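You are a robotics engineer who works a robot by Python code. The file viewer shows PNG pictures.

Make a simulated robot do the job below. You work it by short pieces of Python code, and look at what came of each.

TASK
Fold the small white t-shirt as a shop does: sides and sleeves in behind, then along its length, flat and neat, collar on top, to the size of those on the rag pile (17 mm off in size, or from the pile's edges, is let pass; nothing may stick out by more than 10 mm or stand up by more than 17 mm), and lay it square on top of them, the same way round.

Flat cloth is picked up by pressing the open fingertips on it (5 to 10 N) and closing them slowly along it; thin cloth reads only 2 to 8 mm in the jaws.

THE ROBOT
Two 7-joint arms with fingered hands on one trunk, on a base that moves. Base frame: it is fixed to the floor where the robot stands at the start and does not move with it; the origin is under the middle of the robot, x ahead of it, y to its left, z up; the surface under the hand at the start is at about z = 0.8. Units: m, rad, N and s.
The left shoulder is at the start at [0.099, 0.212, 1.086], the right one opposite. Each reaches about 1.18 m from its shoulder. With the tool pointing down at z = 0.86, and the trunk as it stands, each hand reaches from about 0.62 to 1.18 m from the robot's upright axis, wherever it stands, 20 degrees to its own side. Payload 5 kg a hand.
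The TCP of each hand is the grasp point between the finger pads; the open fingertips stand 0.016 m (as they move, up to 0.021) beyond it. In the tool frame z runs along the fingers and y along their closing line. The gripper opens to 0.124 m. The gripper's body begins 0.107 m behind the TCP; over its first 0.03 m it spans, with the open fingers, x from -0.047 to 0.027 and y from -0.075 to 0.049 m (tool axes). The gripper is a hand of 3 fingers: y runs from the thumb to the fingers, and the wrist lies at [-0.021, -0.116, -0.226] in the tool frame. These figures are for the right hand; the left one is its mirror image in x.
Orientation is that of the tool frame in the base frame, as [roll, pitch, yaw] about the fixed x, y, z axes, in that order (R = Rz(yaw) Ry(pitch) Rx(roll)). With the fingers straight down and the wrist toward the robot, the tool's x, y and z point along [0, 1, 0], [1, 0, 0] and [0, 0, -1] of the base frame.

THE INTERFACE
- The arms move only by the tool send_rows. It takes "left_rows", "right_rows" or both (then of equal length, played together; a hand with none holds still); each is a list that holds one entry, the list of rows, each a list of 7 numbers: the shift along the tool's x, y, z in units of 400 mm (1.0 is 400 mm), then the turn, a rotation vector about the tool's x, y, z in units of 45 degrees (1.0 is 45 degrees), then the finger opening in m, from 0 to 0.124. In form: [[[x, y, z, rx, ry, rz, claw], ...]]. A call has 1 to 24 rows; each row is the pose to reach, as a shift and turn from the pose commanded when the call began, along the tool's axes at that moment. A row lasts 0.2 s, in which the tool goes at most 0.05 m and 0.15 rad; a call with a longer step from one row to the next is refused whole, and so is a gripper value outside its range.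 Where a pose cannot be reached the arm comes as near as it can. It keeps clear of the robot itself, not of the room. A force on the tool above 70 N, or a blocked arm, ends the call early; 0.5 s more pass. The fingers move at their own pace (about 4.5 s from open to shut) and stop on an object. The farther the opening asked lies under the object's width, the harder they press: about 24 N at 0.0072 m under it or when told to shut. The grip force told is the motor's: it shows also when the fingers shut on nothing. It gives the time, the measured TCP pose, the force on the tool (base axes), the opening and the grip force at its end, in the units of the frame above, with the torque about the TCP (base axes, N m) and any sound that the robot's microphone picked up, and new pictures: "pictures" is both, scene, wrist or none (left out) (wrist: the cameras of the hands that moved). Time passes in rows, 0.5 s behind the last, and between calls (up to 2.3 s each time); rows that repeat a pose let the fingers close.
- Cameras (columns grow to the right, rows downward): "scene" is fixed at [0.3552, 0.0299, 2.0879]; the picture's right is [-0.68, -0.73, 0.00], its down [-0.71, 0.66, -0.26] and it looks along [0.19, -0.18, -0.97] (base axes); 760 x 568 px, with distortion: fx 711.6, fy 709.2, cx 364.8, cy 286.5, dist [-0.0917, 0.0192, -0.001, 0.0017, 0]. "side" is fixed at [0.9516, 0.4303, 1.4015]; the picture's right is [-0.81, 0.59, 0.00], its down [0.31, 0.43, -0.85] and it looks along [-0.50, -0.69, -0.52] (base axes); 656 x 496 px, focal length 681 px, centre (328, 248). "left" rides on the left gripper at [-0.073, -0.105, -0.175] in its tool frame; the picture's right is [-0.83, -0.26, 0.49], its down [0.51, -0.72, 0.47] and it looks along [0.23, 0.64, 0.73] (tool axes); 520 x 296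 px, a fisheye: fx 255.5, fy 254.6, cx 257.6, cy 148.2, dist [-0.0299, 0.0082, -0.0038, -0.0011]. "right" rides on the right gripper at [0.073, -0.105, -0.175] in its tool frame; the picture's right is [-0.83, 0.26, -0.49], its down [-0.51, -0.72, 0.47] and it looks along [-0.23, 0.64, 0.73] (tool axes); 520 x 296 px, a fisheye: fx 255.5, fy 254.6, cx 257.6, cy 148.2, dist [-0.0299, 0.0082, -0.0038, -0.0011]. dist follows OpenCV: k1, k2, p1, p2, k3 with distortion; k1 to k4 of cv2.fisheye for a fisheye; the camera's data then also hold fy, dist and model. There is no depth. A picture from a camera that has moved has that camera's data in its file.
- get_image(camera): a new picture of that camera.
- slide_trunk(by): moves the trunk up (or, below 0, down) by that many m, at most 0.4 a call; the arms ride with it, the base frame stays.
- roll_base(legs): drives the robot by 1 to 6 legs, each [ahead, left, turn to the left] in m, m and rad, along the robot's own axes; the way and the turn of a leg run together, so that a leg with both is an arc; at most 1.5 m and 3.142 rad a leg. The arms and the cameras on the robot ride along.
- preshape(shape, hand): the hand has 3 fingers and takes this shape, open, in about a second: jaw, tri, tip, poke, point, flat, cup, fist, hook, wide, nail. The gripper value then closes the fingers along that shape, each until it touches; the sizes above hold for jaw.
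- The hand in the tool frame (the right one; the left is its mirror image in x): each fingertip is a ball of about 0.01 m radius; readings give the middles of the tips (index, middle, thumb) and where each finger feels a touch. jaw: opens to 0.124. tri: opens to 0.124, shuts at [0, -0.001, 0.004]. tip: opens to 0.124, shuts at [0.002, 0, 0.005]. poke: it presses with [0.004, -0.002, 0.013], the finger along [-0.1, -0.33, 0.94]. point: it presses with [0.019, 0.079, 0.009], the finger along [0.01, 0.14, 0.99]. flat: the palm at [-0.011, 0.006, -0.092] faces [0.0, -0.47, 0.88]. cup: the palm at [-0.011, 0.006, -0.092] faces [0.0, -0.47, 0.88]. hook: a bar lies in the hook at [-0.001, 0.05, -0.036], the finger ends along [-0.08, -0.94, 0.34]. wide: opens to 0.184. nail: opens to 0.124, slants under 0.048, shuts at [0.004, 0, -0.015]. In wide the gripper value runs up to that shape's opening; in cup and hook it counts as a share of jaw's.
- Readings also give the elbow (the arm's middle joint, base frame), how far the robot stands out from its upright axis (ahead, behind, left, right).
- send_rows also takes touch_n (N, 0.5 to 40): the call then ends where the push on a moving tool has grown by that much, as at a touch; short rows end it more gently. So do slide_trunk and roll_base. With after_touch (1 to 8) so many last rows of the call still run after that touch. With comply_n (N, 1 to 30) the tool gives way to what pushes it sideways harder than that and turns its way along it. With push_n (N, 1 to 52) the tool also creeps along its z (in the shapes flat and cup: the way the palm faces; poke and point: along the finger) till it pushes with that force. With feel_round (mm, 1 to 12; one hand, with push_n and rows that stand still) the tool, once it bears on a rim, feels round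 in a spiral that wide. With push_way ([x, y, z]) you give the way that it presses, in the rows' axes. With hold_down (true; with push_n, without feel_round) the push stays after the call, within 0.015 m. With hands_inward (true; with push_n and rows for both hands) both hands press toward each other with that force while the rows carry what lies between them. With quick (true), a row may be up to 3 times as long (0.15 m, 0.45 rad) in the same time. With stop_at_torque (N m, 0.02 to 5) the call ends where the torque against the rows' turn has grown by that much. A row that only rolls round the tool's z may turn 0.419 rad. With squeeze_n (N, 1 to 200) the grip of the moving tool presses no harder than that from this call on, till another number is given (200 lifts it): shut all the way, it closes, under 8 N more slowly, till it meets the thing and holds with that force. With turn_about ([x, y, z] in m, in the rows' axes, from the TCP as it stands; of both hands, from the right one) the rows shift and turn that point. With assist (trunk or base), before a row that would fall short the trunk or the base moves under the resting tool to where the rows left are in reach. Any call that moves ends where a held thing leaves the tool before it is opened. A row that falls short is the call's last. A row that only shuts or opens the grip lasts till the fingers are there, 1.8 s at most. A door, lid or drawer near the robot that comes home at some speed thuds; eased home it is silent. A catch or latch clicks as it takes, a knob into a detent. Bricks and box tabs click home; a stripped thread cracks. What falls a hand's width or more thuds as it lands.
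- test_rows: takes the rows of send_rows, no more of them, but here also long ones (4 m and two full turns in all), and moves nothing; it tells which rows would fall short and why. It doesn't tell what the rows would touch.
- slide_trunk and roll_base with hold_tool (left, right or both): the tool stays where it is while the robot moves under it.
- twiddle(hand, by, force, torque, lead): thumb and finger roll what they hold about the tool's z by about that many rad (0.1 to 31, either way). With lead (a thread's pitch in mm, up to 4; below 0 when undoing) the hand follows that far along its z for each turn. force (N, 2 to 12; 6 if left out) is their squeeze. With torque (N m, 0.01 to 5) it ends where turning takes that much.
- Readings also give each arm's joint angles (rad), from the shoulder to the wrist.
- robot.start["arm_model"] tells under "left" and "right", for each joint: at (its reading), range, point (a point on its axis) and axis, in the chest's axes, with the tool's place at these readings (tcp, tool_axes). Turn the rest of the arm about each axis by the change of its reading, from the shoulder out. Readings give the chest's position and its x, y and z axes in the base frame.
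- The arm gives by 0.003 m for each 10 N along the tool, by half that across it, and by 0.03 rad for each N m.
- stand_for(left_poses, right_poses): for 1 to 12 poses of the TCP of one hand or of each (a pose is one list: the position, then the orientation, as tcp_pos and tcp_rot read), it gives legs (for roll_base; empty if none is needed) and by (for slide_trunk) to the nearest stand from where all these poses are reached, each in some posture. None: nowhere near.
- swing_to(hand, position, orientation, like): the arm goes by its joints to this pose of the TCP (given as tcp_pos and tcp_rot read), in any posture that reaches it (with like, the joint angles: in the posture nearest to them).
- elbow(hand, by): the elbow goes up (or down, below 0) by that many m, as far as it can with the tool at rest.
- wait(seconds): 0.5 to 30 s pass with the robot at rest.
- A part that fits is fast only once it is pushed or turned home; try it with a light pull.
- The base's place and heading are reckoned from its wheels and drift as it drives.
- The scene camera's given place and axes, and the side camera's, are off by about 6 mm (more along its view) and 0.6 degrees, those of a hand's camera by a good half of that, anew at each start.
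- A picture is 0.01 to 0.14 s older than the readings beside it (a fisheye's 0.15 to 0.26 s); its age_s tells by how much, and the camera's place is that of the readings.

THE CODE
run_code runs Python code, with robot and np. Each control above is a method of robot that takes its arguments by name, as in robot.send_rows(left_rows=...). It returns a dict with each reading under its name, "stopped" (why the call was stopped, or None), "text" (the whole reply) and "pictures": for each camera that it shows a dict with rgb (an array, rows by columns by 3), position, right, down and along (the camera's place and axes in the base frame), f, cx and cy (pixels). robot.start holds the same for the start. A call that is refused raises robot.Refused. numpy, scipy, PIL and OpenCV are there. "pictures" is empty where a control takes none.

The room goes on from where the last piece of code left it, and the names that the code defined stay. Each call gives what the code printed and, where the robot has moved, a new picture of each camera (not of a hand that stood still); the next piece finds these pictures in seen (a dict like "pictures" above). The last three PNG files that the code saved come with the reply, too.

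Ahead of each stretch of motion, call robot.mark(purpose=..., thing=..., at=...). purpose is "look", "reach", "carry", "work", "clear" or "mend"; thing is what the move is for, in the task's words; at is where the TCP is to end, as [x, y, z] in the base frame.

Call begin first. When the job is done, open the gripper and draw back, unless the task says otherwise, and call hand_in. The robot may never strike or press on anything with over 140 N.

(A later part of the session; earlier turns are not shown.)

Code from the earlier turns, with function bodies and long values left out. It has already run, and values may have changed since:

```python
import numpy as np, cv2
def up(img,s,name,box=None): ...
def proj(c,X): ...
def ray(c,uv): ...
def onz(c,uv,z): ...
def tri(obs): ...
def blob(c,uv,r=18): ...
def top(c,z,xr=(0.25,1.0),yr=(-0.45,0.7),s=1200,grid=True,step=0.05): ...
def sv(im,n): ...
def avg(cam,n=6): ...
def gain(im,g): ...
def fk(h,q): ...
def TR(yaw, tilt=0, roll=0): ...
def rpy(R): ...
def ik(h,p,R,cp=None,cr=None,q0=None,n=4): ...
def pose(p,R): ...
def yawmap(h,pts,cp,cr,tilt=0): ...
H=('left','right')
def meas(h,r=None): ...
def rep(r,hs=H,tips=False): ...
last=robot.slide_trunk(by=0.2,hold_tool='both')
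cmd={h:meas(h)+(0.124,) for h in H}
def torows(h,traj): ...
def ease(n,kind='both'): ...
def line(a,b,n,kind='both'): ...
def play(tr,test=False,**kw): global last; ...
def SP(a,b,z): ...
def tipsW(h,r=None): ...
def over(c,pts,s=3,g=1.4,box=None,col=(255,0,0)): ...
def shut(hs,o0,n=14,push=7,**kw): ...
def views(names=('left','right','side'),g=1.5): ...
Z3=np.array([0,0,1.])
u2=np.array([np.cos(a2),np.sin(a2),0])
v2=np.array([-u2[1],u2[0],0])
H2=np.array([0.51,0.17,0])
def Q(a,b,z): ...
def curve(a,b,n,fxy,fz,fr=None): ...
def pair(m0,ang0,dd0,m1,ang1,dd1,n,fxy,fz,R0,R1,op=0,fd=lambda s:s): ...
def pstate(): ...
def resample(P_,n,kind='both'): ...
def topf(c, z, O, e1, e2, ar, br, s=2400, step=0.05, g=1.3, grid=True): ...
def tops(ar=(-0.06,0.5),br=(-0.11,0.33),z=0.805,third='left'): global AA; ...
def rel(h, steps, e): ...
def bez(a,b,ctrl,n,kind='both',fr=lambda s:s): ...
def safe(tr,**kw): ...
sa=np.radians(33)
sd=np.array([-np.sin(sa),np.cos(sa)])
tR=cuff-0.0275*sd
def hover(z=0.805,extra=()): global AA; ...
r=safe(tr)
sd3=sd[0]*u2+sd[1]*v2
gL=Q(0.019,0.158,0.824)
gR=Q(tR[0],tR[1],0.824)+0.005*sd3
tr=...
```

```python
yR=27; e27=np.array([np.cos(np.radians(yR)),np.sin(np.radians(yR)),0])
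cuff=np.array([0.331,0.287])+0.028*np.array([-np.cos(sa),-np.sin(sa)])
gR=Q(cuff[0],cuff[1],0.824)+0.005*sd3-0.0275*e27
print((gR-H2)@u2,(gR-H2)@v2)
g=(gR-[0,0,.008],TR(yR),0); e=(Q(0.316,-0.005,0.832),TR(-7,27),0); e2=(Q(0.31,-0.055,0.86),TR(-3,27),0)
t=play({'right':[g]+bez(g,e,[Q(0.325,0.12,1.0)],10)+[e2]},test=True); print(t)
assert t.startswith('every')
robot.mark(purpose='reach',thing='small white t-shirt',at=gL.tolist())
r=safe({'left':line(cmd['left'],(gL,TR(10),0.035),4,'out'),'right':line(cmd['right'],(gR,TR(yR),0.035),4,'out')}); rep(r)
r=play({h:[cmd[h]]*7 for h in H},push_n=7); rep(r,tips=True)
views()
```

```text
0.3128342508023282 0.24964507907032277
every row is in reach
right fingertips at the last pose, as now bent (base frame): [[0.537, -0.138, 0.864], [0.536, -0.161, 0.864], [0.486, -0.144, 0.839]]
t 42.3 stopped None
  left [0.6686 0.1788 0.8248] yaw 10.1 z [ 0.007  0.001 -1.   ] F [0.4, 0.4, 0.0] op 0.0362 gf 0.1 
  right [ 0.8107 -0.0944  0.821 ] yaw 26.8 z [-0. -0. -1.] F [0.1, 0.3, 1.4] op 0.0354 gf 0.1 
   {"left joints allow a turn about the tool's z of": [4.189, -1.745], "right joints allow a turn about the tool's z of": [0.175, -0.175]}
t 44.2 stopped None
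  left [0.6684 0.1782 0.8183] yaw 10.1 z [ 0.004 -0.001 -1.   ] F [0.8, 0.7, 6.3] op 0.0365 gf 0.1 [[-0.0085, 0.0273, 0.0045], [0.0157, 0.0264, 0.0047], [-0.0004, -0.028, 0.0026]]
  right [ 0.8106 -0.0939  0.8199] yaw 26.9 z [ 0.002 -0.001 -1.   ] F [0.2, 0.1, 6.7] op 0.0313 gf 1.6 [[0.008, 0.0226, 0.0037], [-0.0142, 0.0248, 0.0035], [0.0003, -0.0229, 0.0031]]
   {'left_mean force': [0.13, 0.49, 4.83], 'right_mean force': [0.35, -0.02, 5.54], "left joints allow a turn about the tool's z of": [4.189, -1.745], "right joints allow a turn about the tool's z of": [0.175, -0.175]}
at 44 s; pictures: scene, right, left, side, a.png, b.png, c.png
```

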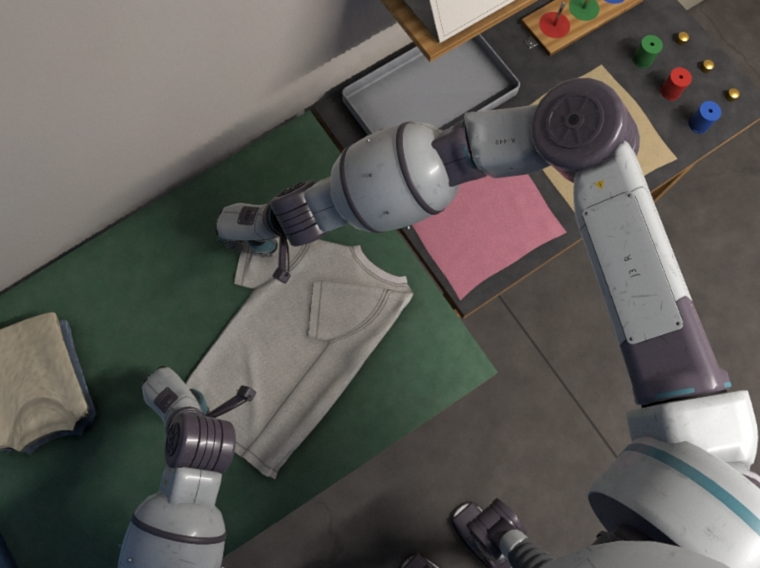

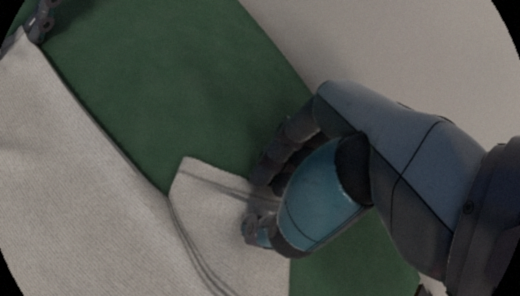

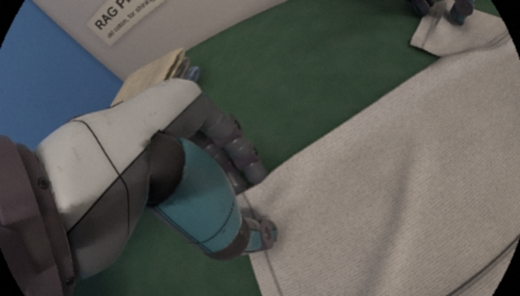

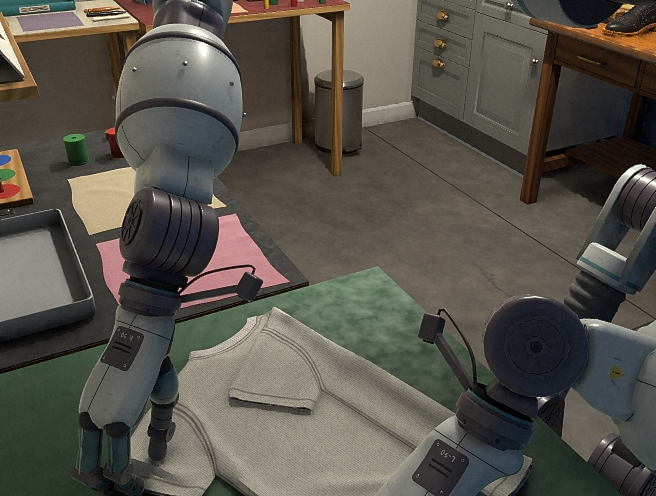

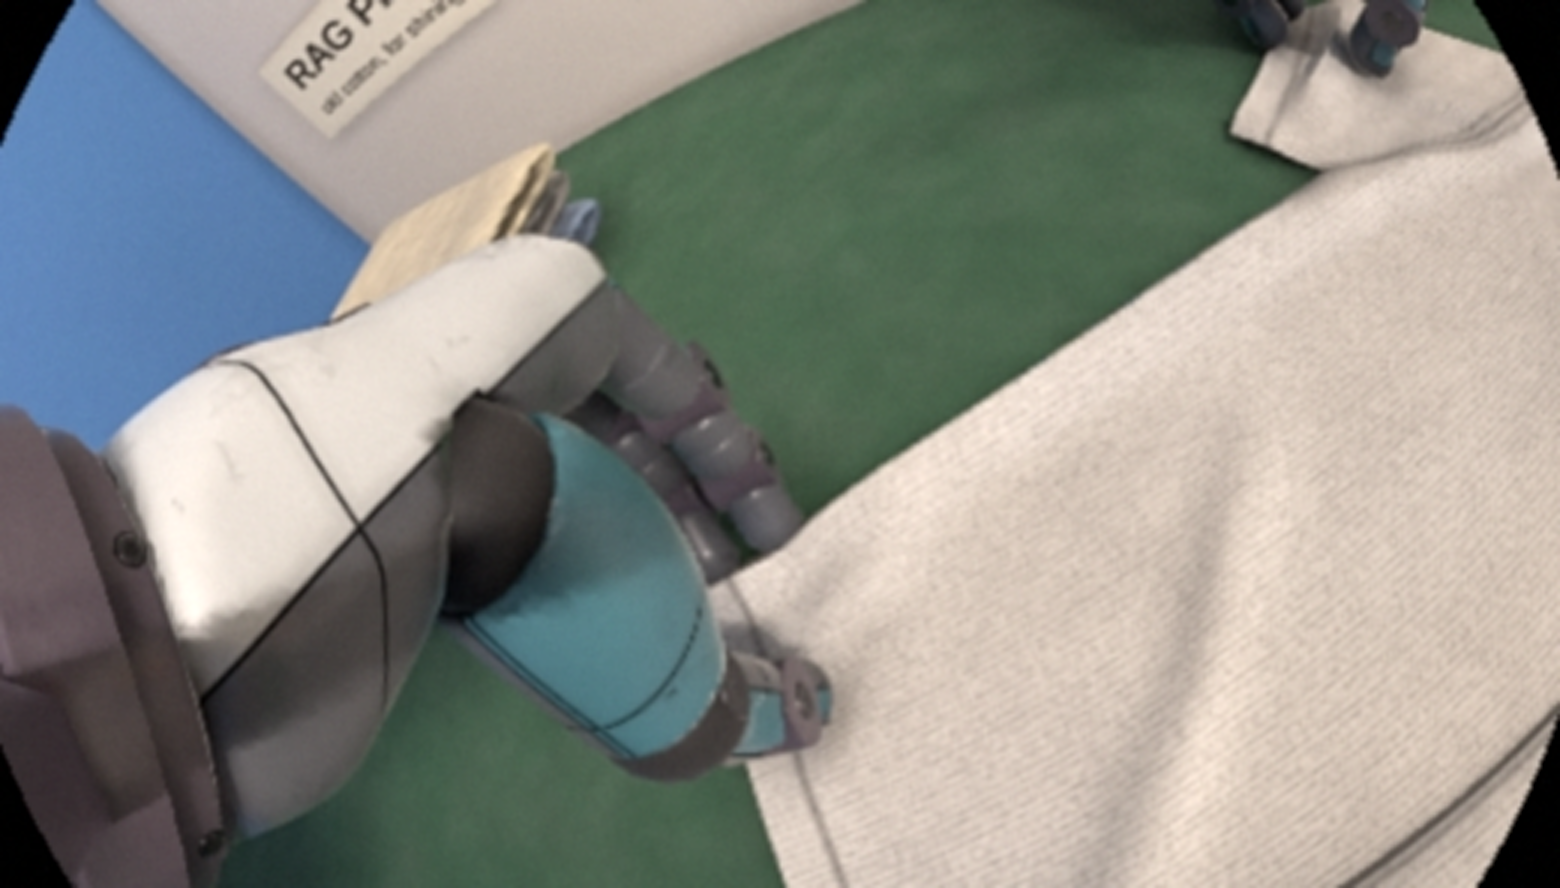

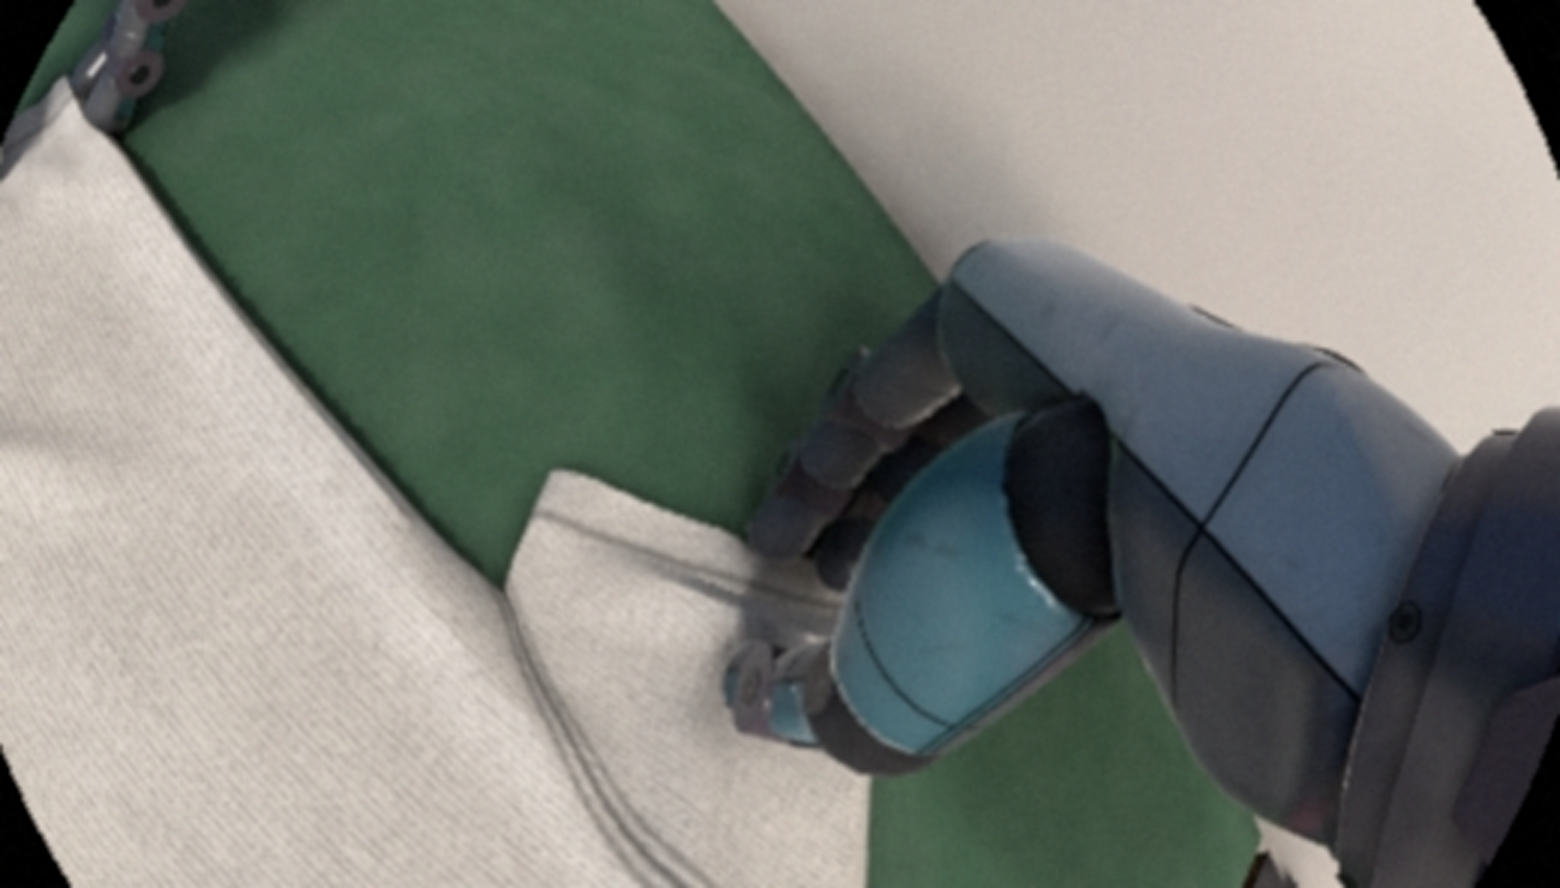

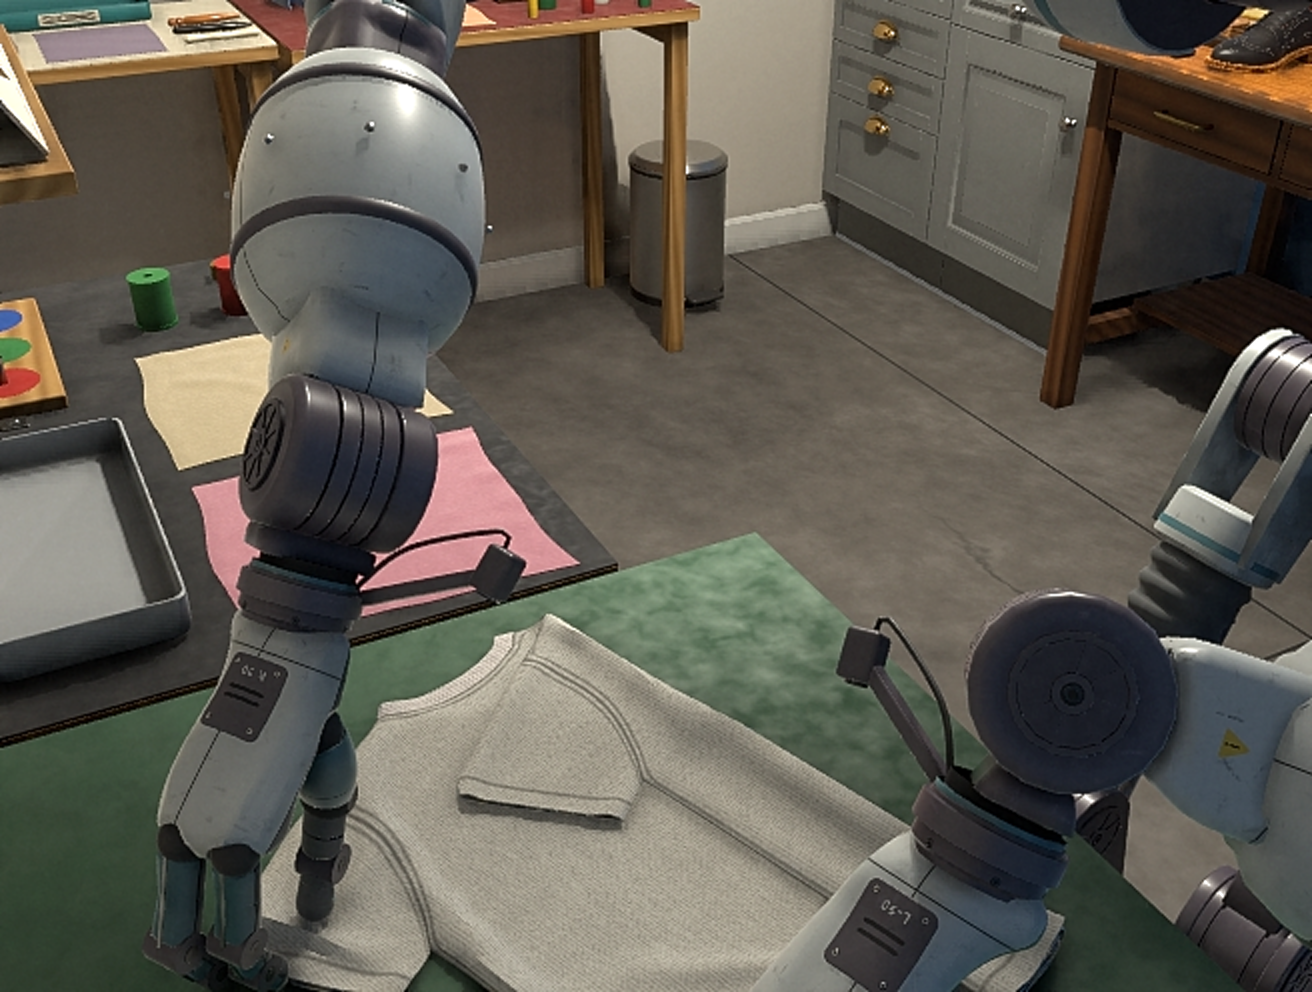

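```python
os_=[0.0315,0.028,0.0245,0.021,0.0175,0.014,0,0,0,0]
fr=[0.12,0.24,0.36,0.48,0.6,0.72,0.86,1,1,1]
tr={'left':[(cmd['left'][0]-0.014*f*v2,cmd['left'][1],o) for o,f in zip(os_,fr)],'right':[(cmd['right'][0]-0.011*f*e27,cmd['right'][1],o) for o,f in zip(os_,fr)]}
robot.mark(purpose='work',thing='small white t-shirt',at=tr['left'][-1][0].tolist())
r=play(tr,push_n=7); rep(r,tips=True)
views()
```

```text
t 46.8 stopped None
  left [0.6553 0.1769 0.817 ] yaw 10.2 z [ 0.011 -0.001 -1.   ] F [0.7, 2.0, 8.6] op 0.0067 gf 24.2 [[-0.0091, 0.014, 0.0045], [0.0153, 0.0087, 0.0031], [-0.0018, -0.0056, 0.0011]]
  right [ 0.8016 -0.0988  0.8193] yaw 26.9 z [ 0.005  0.004 -1.   ] F [1.3, 1.3, 7.8] op 0.0054 gf 24.0 [[0.009, 0.011, 0.0034], [-0.0153, 0.01, 0.0027], [0.0005, -0.0045, -0.0003]]
   {'left_mean force': [1.95, 1.34, 8.76], 'right_mean force': [1.21, 0.86, 8.4], "left joints allow a turn about the tool's z of": [4.189, -0.698], "right joints allow a turn about the tool's z of": [0.349, -0.175]}
at 47 s; pictures: scene, right, left, side, a.png, b.png, c.png
```

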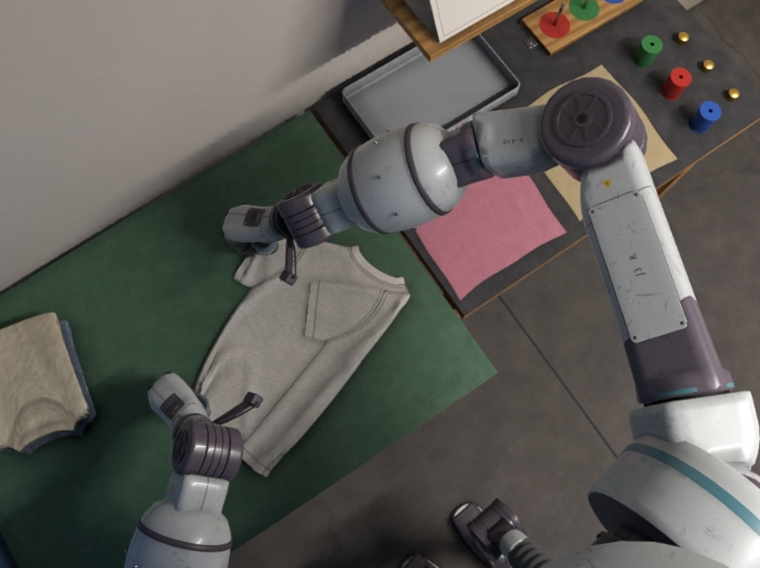

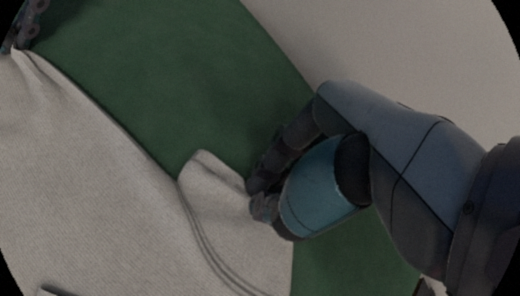

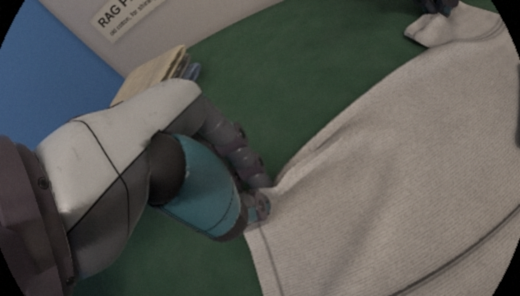

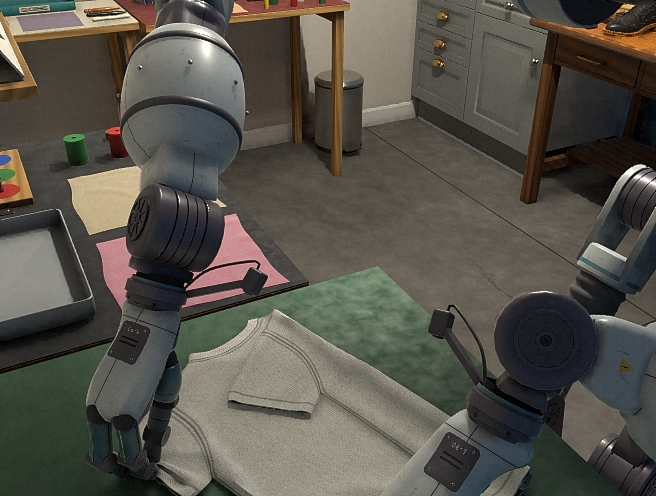

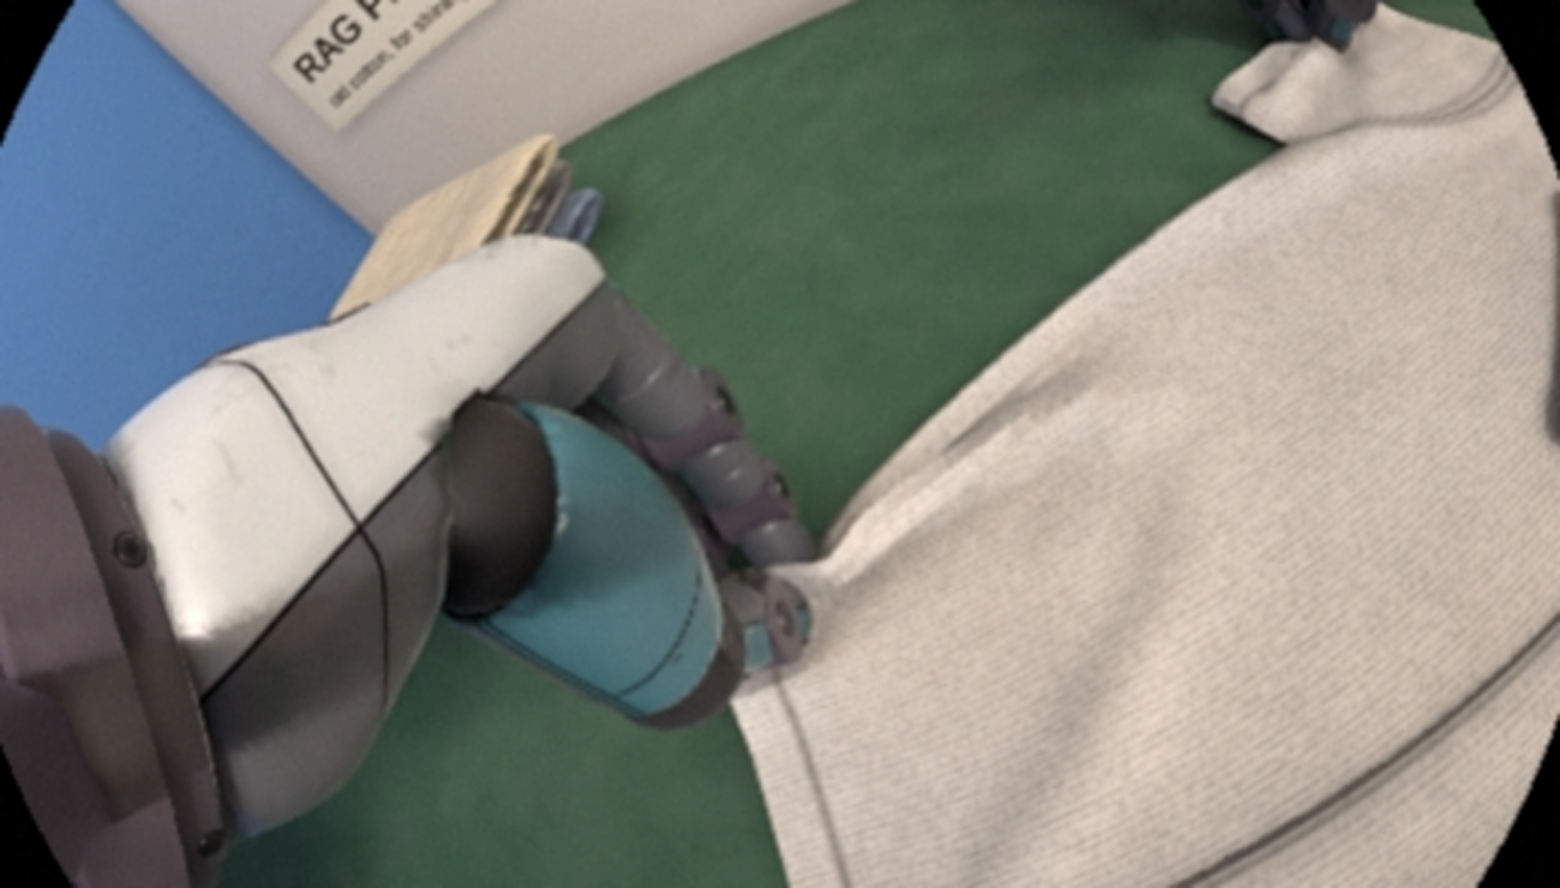

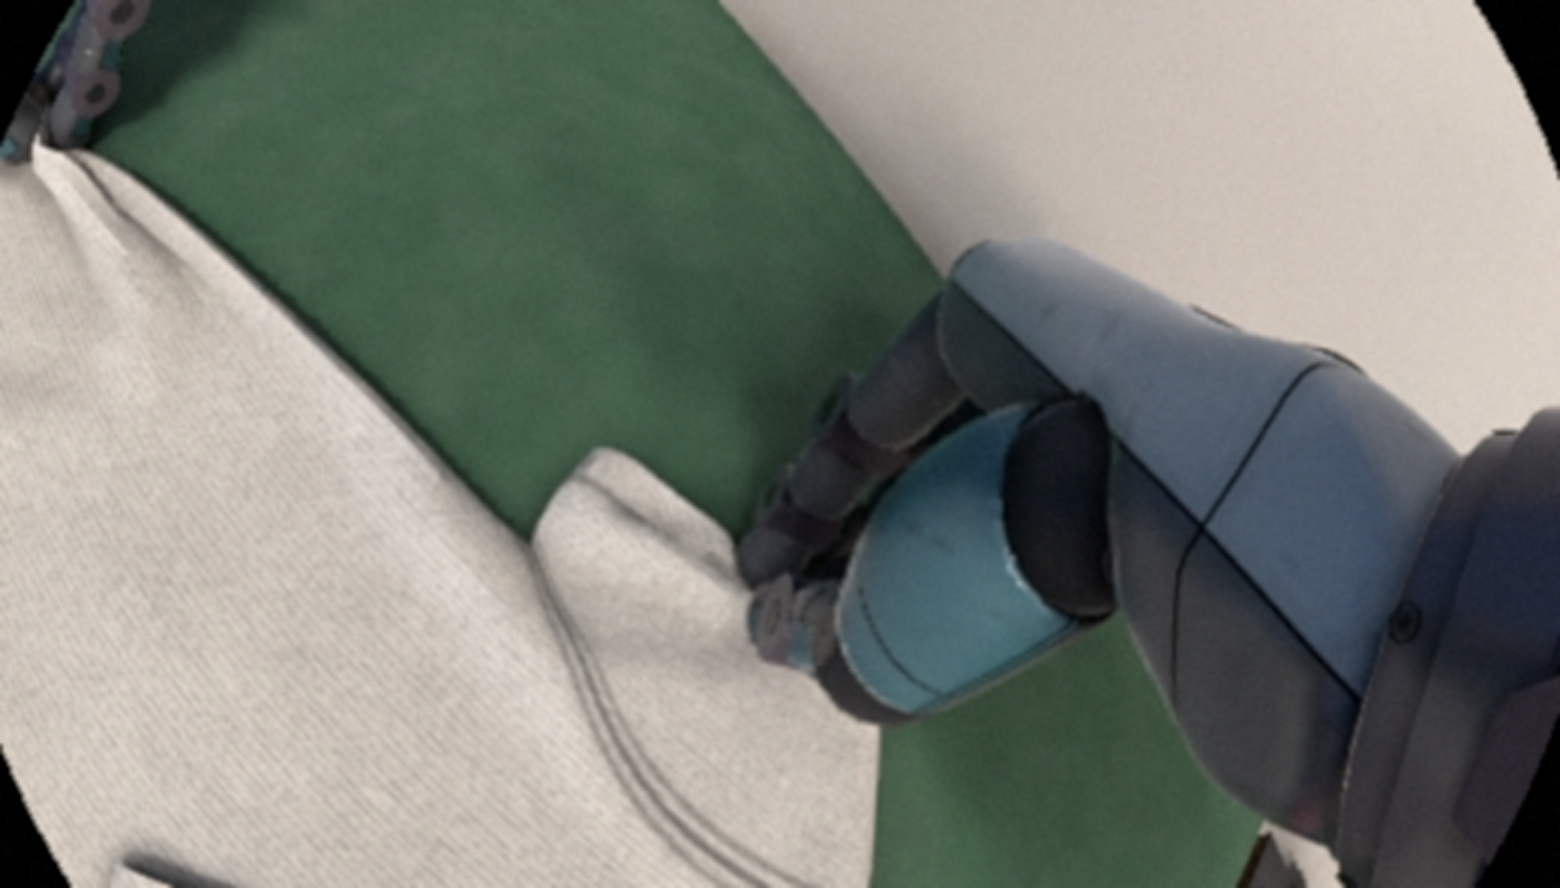

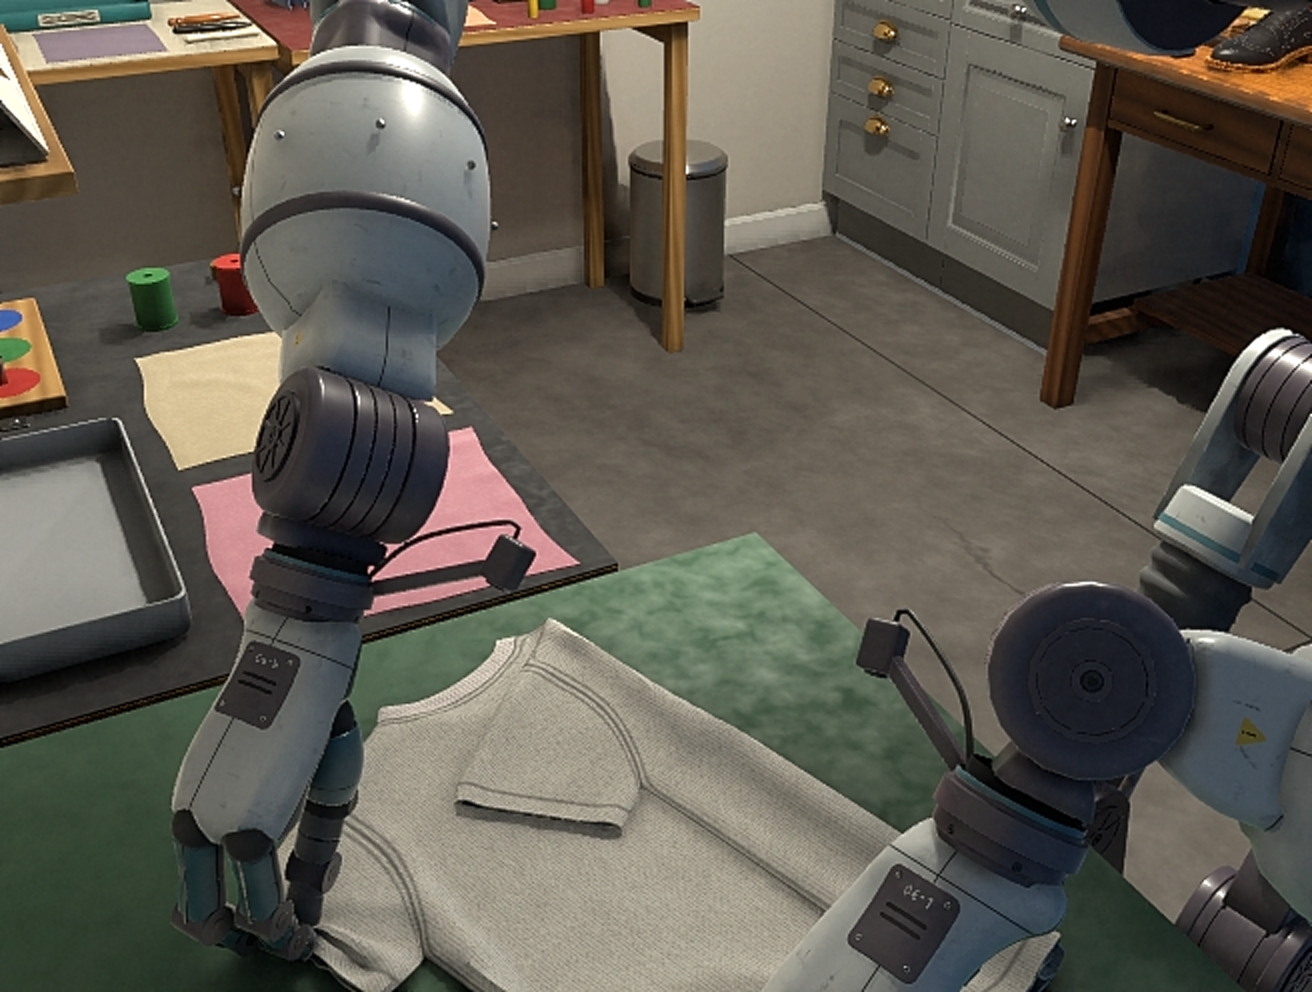

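```python
tops(third=None)
def uv_(p): return np.array([(p-H2)@u2,(p-H2)@v2,p[2]])
for h in H: print(h,uv_(meas(h)[0]))
```

```text
left [0.0184 0.1443 0.817 ]
right [0.3154 0.2405 0.8193]
at 47 s; pictures: a.png, b.png
```

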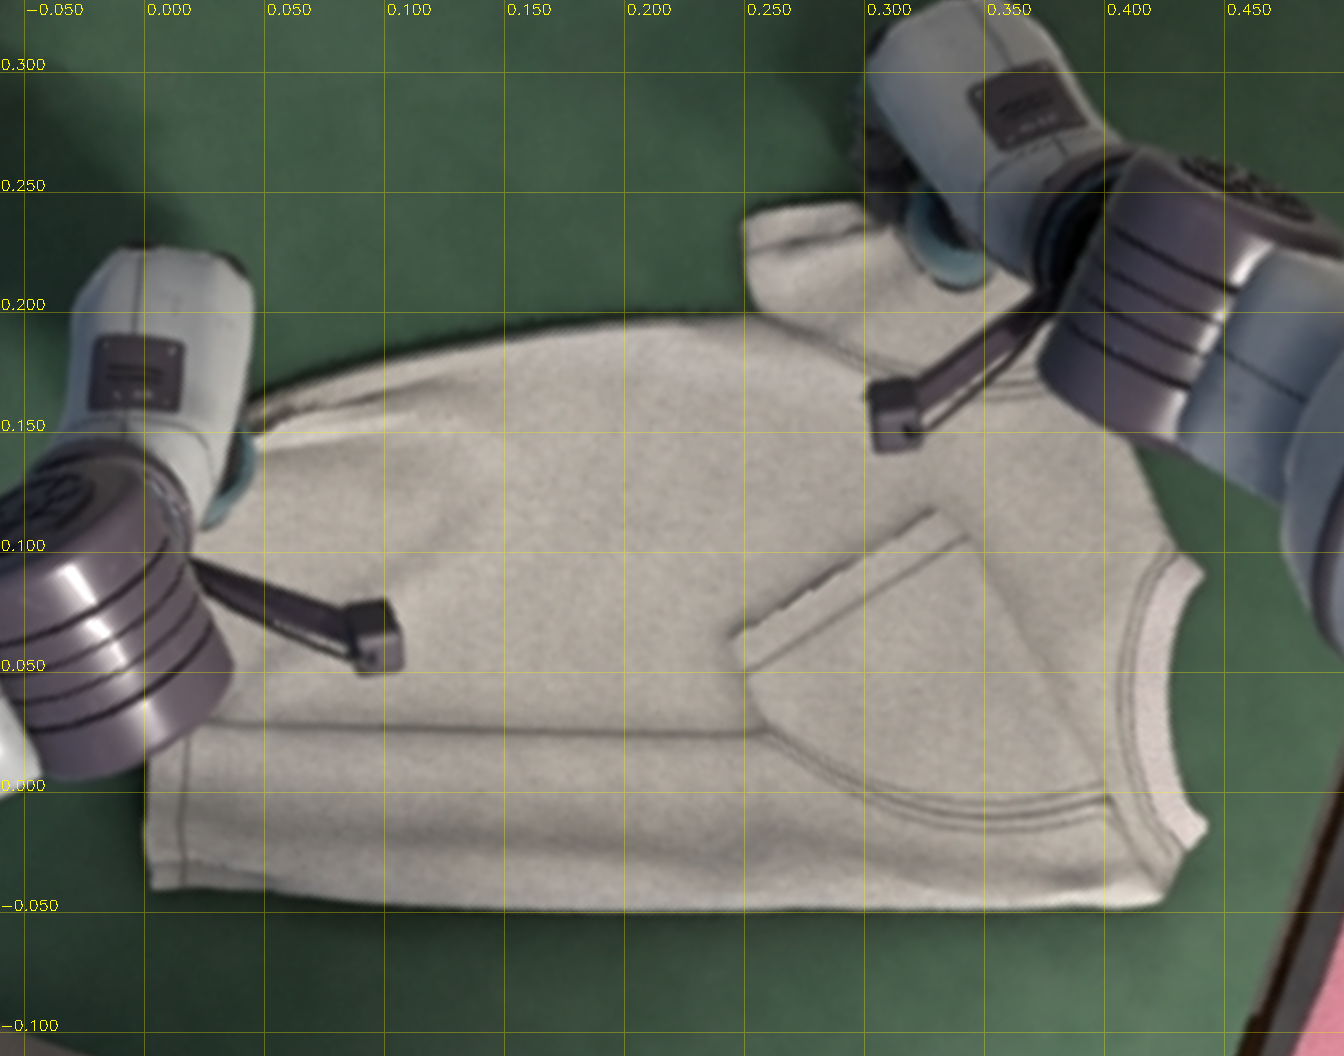

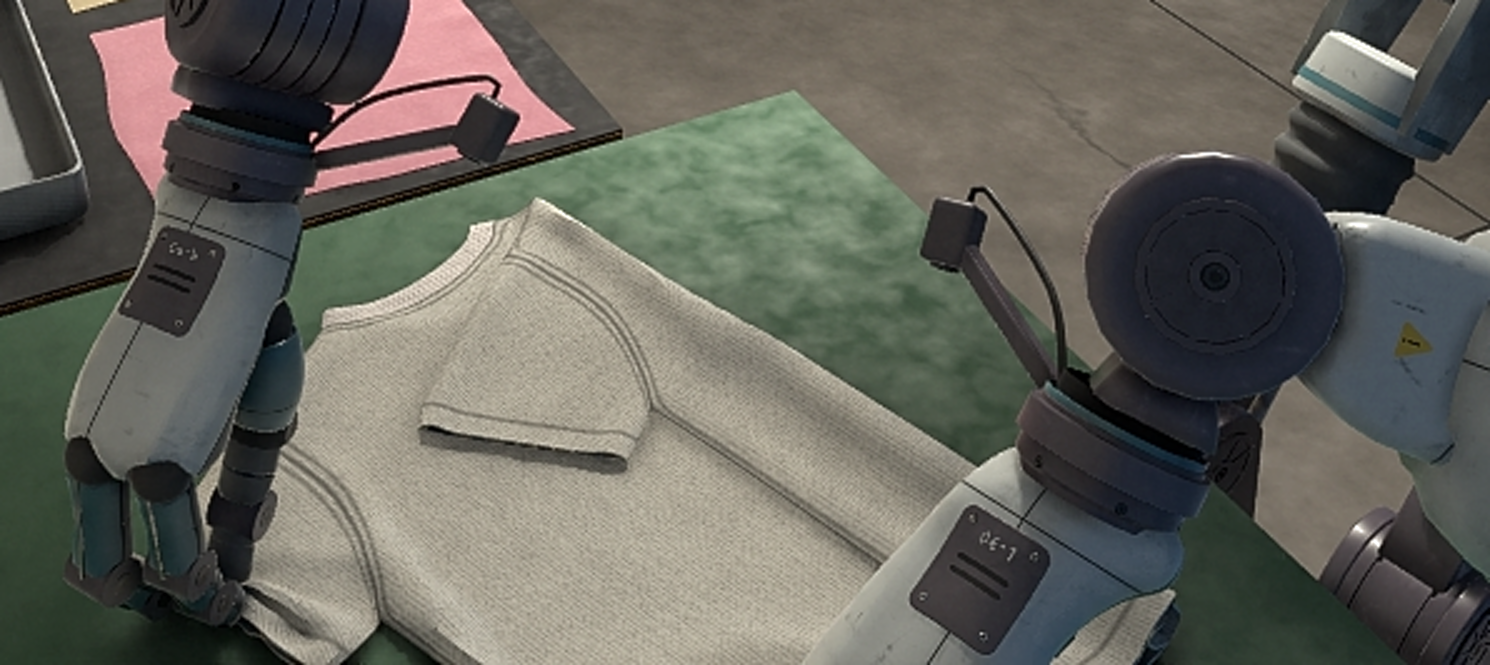

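```python
eL=(Q(0.018,0.110,0.832),TR(10,30),0); eR=(Q(0.311,0.026,0.834),TR(-7,27),0)
tr={'left':bez(cmd['left'],eL,[Q(0.018,0.142,0.852),Q(0.018,0.118,0.852)],16),
    'right':bez(cmd['right'],eR,[Q(0.314,0.175,0.925),Q(0.312,0.085,0.925)],16)}
print(max(p[2] for p,_,_ in tr['right']))
robot.mark(purpose='work',thing='small white t-shirt',at=eR[0].tolist())
r=safe(tr); rep(r,tips=True)
tops(br=(-0.11,0.25))
```

```text
0.9004125000000001
t 51.0 stopped None
  left [0.6212 0.1704 0.8261] yaw 10.0 z [ 0.494  0.087 -0.865] F [0.3, 0.4, 0.2] op 0.0059 gf 24.4 [[-0.0107, 0.013, 0.0044], [0.0146, 0.0078, 0.0026], [-0.0017, -0.0033, 0.0005]]
  right [ 0.5888 -0.1321  0.8282] yaw -7.1 z [ 0.453 -0.051 -0.89 ] F [0.2, -0.3, 0.0] op 0.0043 gf 24.0 [[0.0091, 0.0077, 0.0041], [-0.0159, 0.01, 0.0024], [0.0002, -0.0017, 0.0]]
   {"left joints allow a turn about the tool's z of": [5.411, -2.094], "right joints allow a turn about the tool's z of": [0.0, -1.92]}
at 52 s; pictures: scene, right, left, side, a.png, b.png, c.png
```

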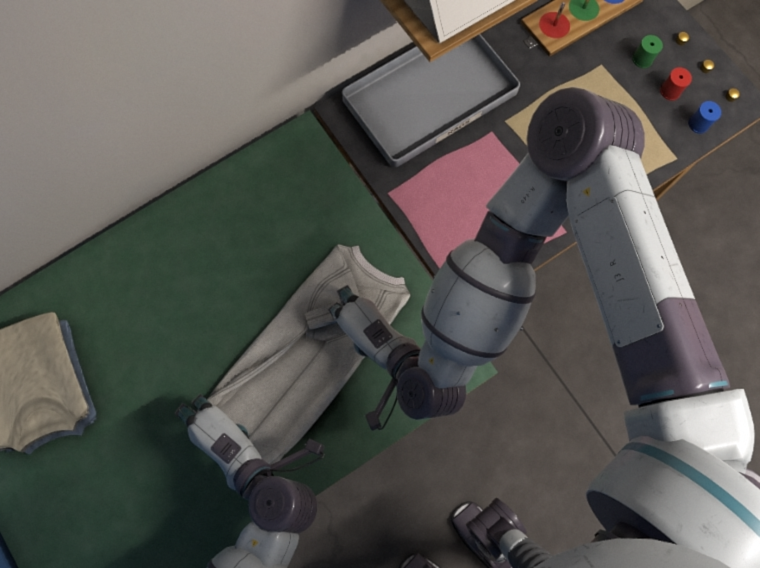

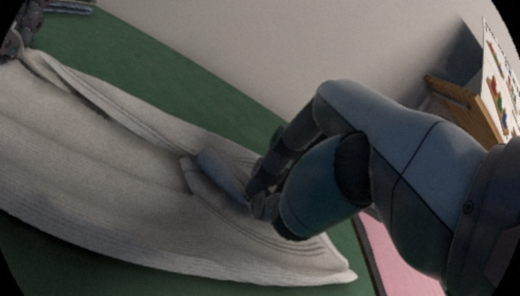

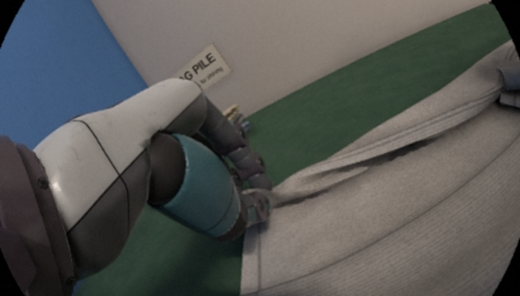

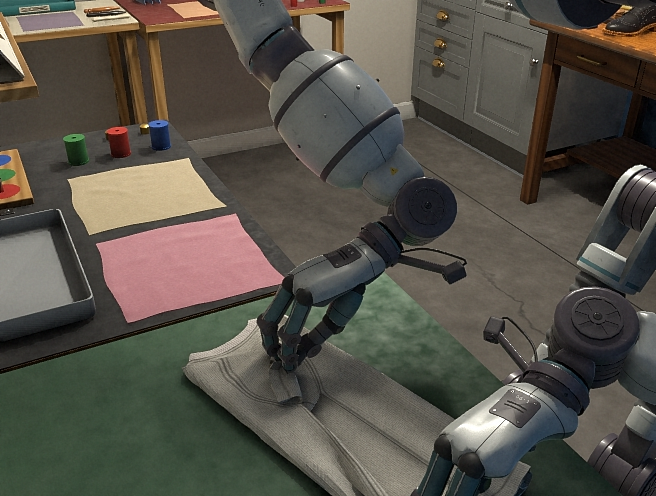

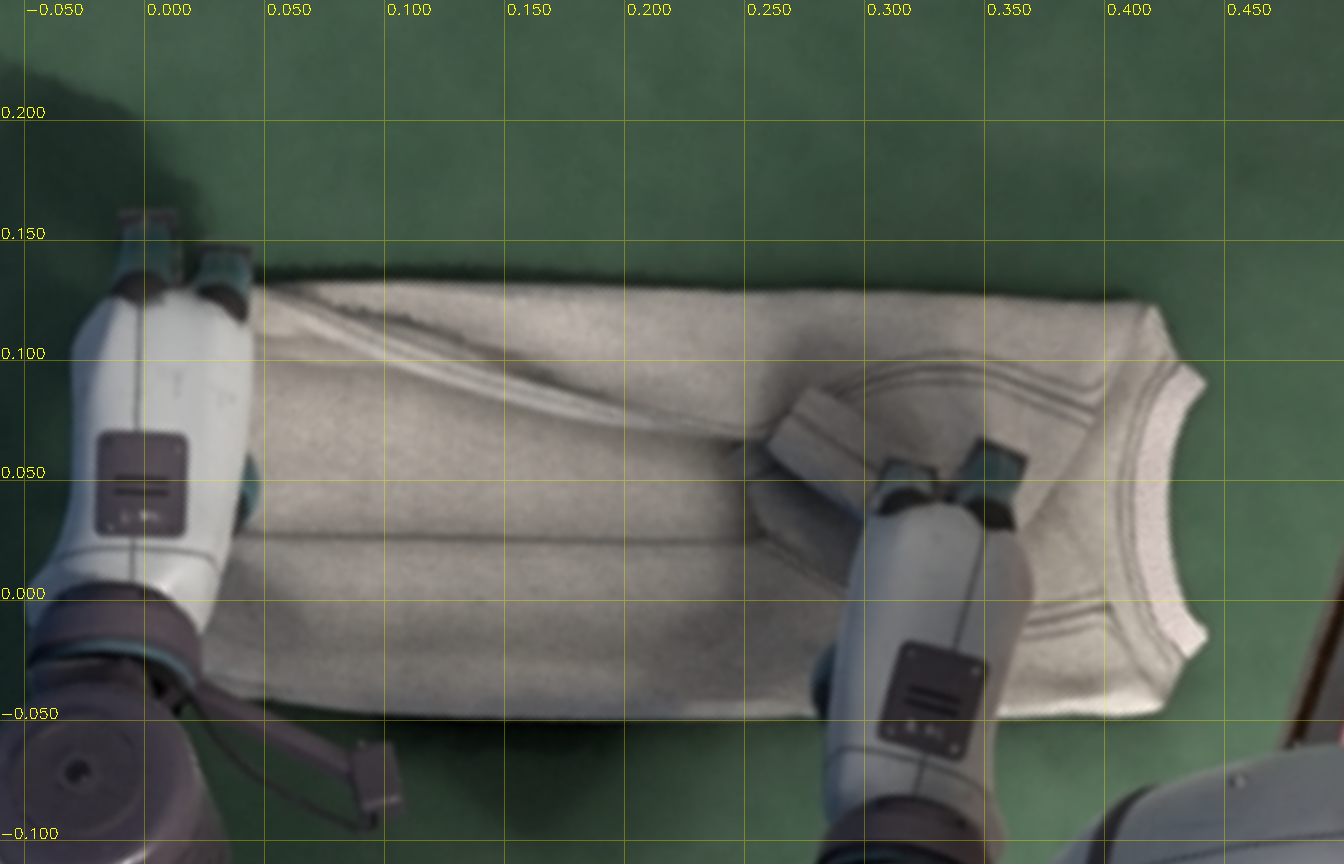

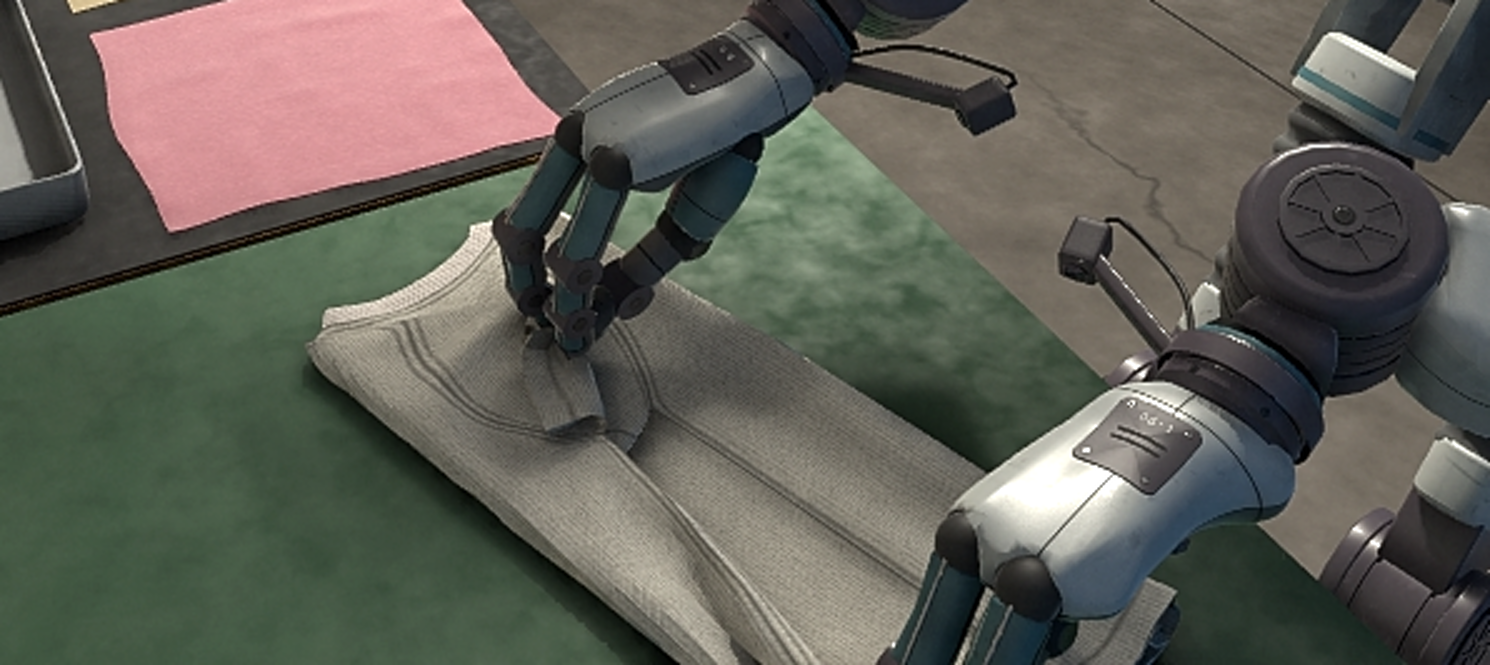

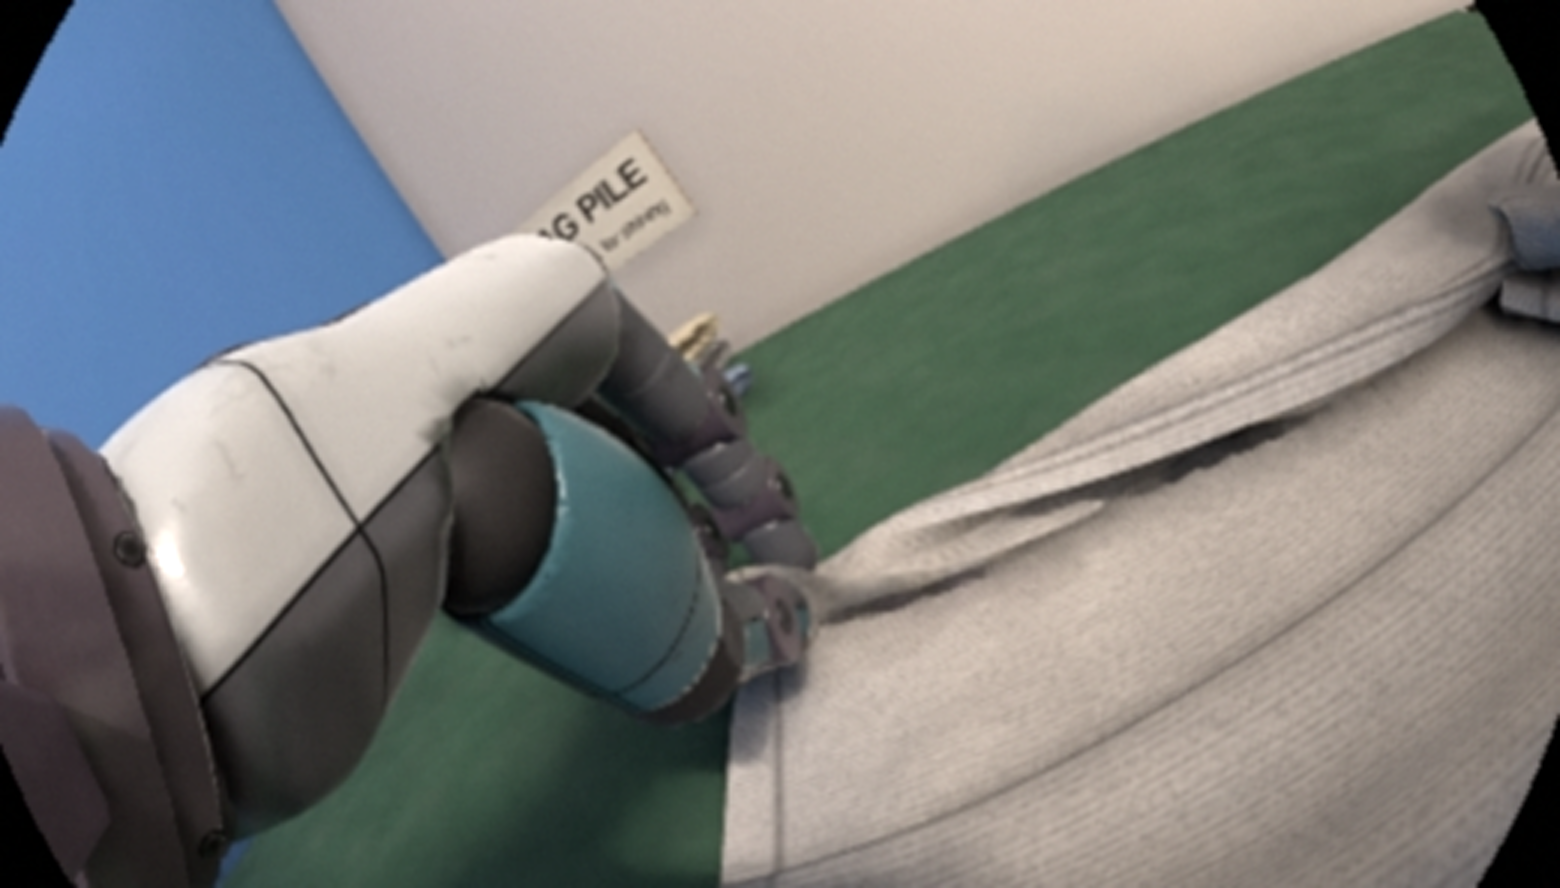

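```python
def sync(hs=H):
    for h in hs: cmd[h]=(meas(h)[0],cmd[h][1],cmd[h][2])
sync()
em7=np.array([np.cos(np.radians(-7)),np.sin(np.radians(-7)),0])
st=[(-0.002,0.002,0.014),(-0.004,0.0035,0.019),(-0.007,0.005,0.024),(-0.010,0.0065,0.029),(-0.013,0.008,0.034),(-0.016,0.009,0.038)]
tr={'left':rel('left',st,v2),'right':rel('right',st,em7)}
robot.mark(purpose='clear',thing='small white t-shirt',at=tr['right'][-1][0].tolist())
r=safe(tr); rep(r,tips=True)
views()
```

```text
t 53.8 stopped None
  left [0.6056 0.1674 0.8361] yaw 10.0 z [ 0.496  0.088 -0.864] F [0.2, 0.9, 0.4] op 0.0354 gf 0.1 [[-0.0092, 0.0278, 0.0046], [0.0144, 0.0289, 0.004], [-0.0002, -0.0294, 0.0037]]
  right [ 0.5734 -0.1309  0.8375] yaw -7.1 z [ 0.451 -0.053 -0.891] F [-0.1, -0.2, -0.5] op 0.0332 gf 0.1 [[0.0085, 0.028, 0.0049], [-0.0155, 0.0269, 0.0053], [0.0004, -0.029, 0.0042]]
   {"left joints allow a turn about the tool's z of": [5.411, -1.92], "right joints allow a turn about the tool's z of": [0.0, -1.92]}
at 54 s; pictures: scene, right, left, side, a.png, b.png, c.png
```

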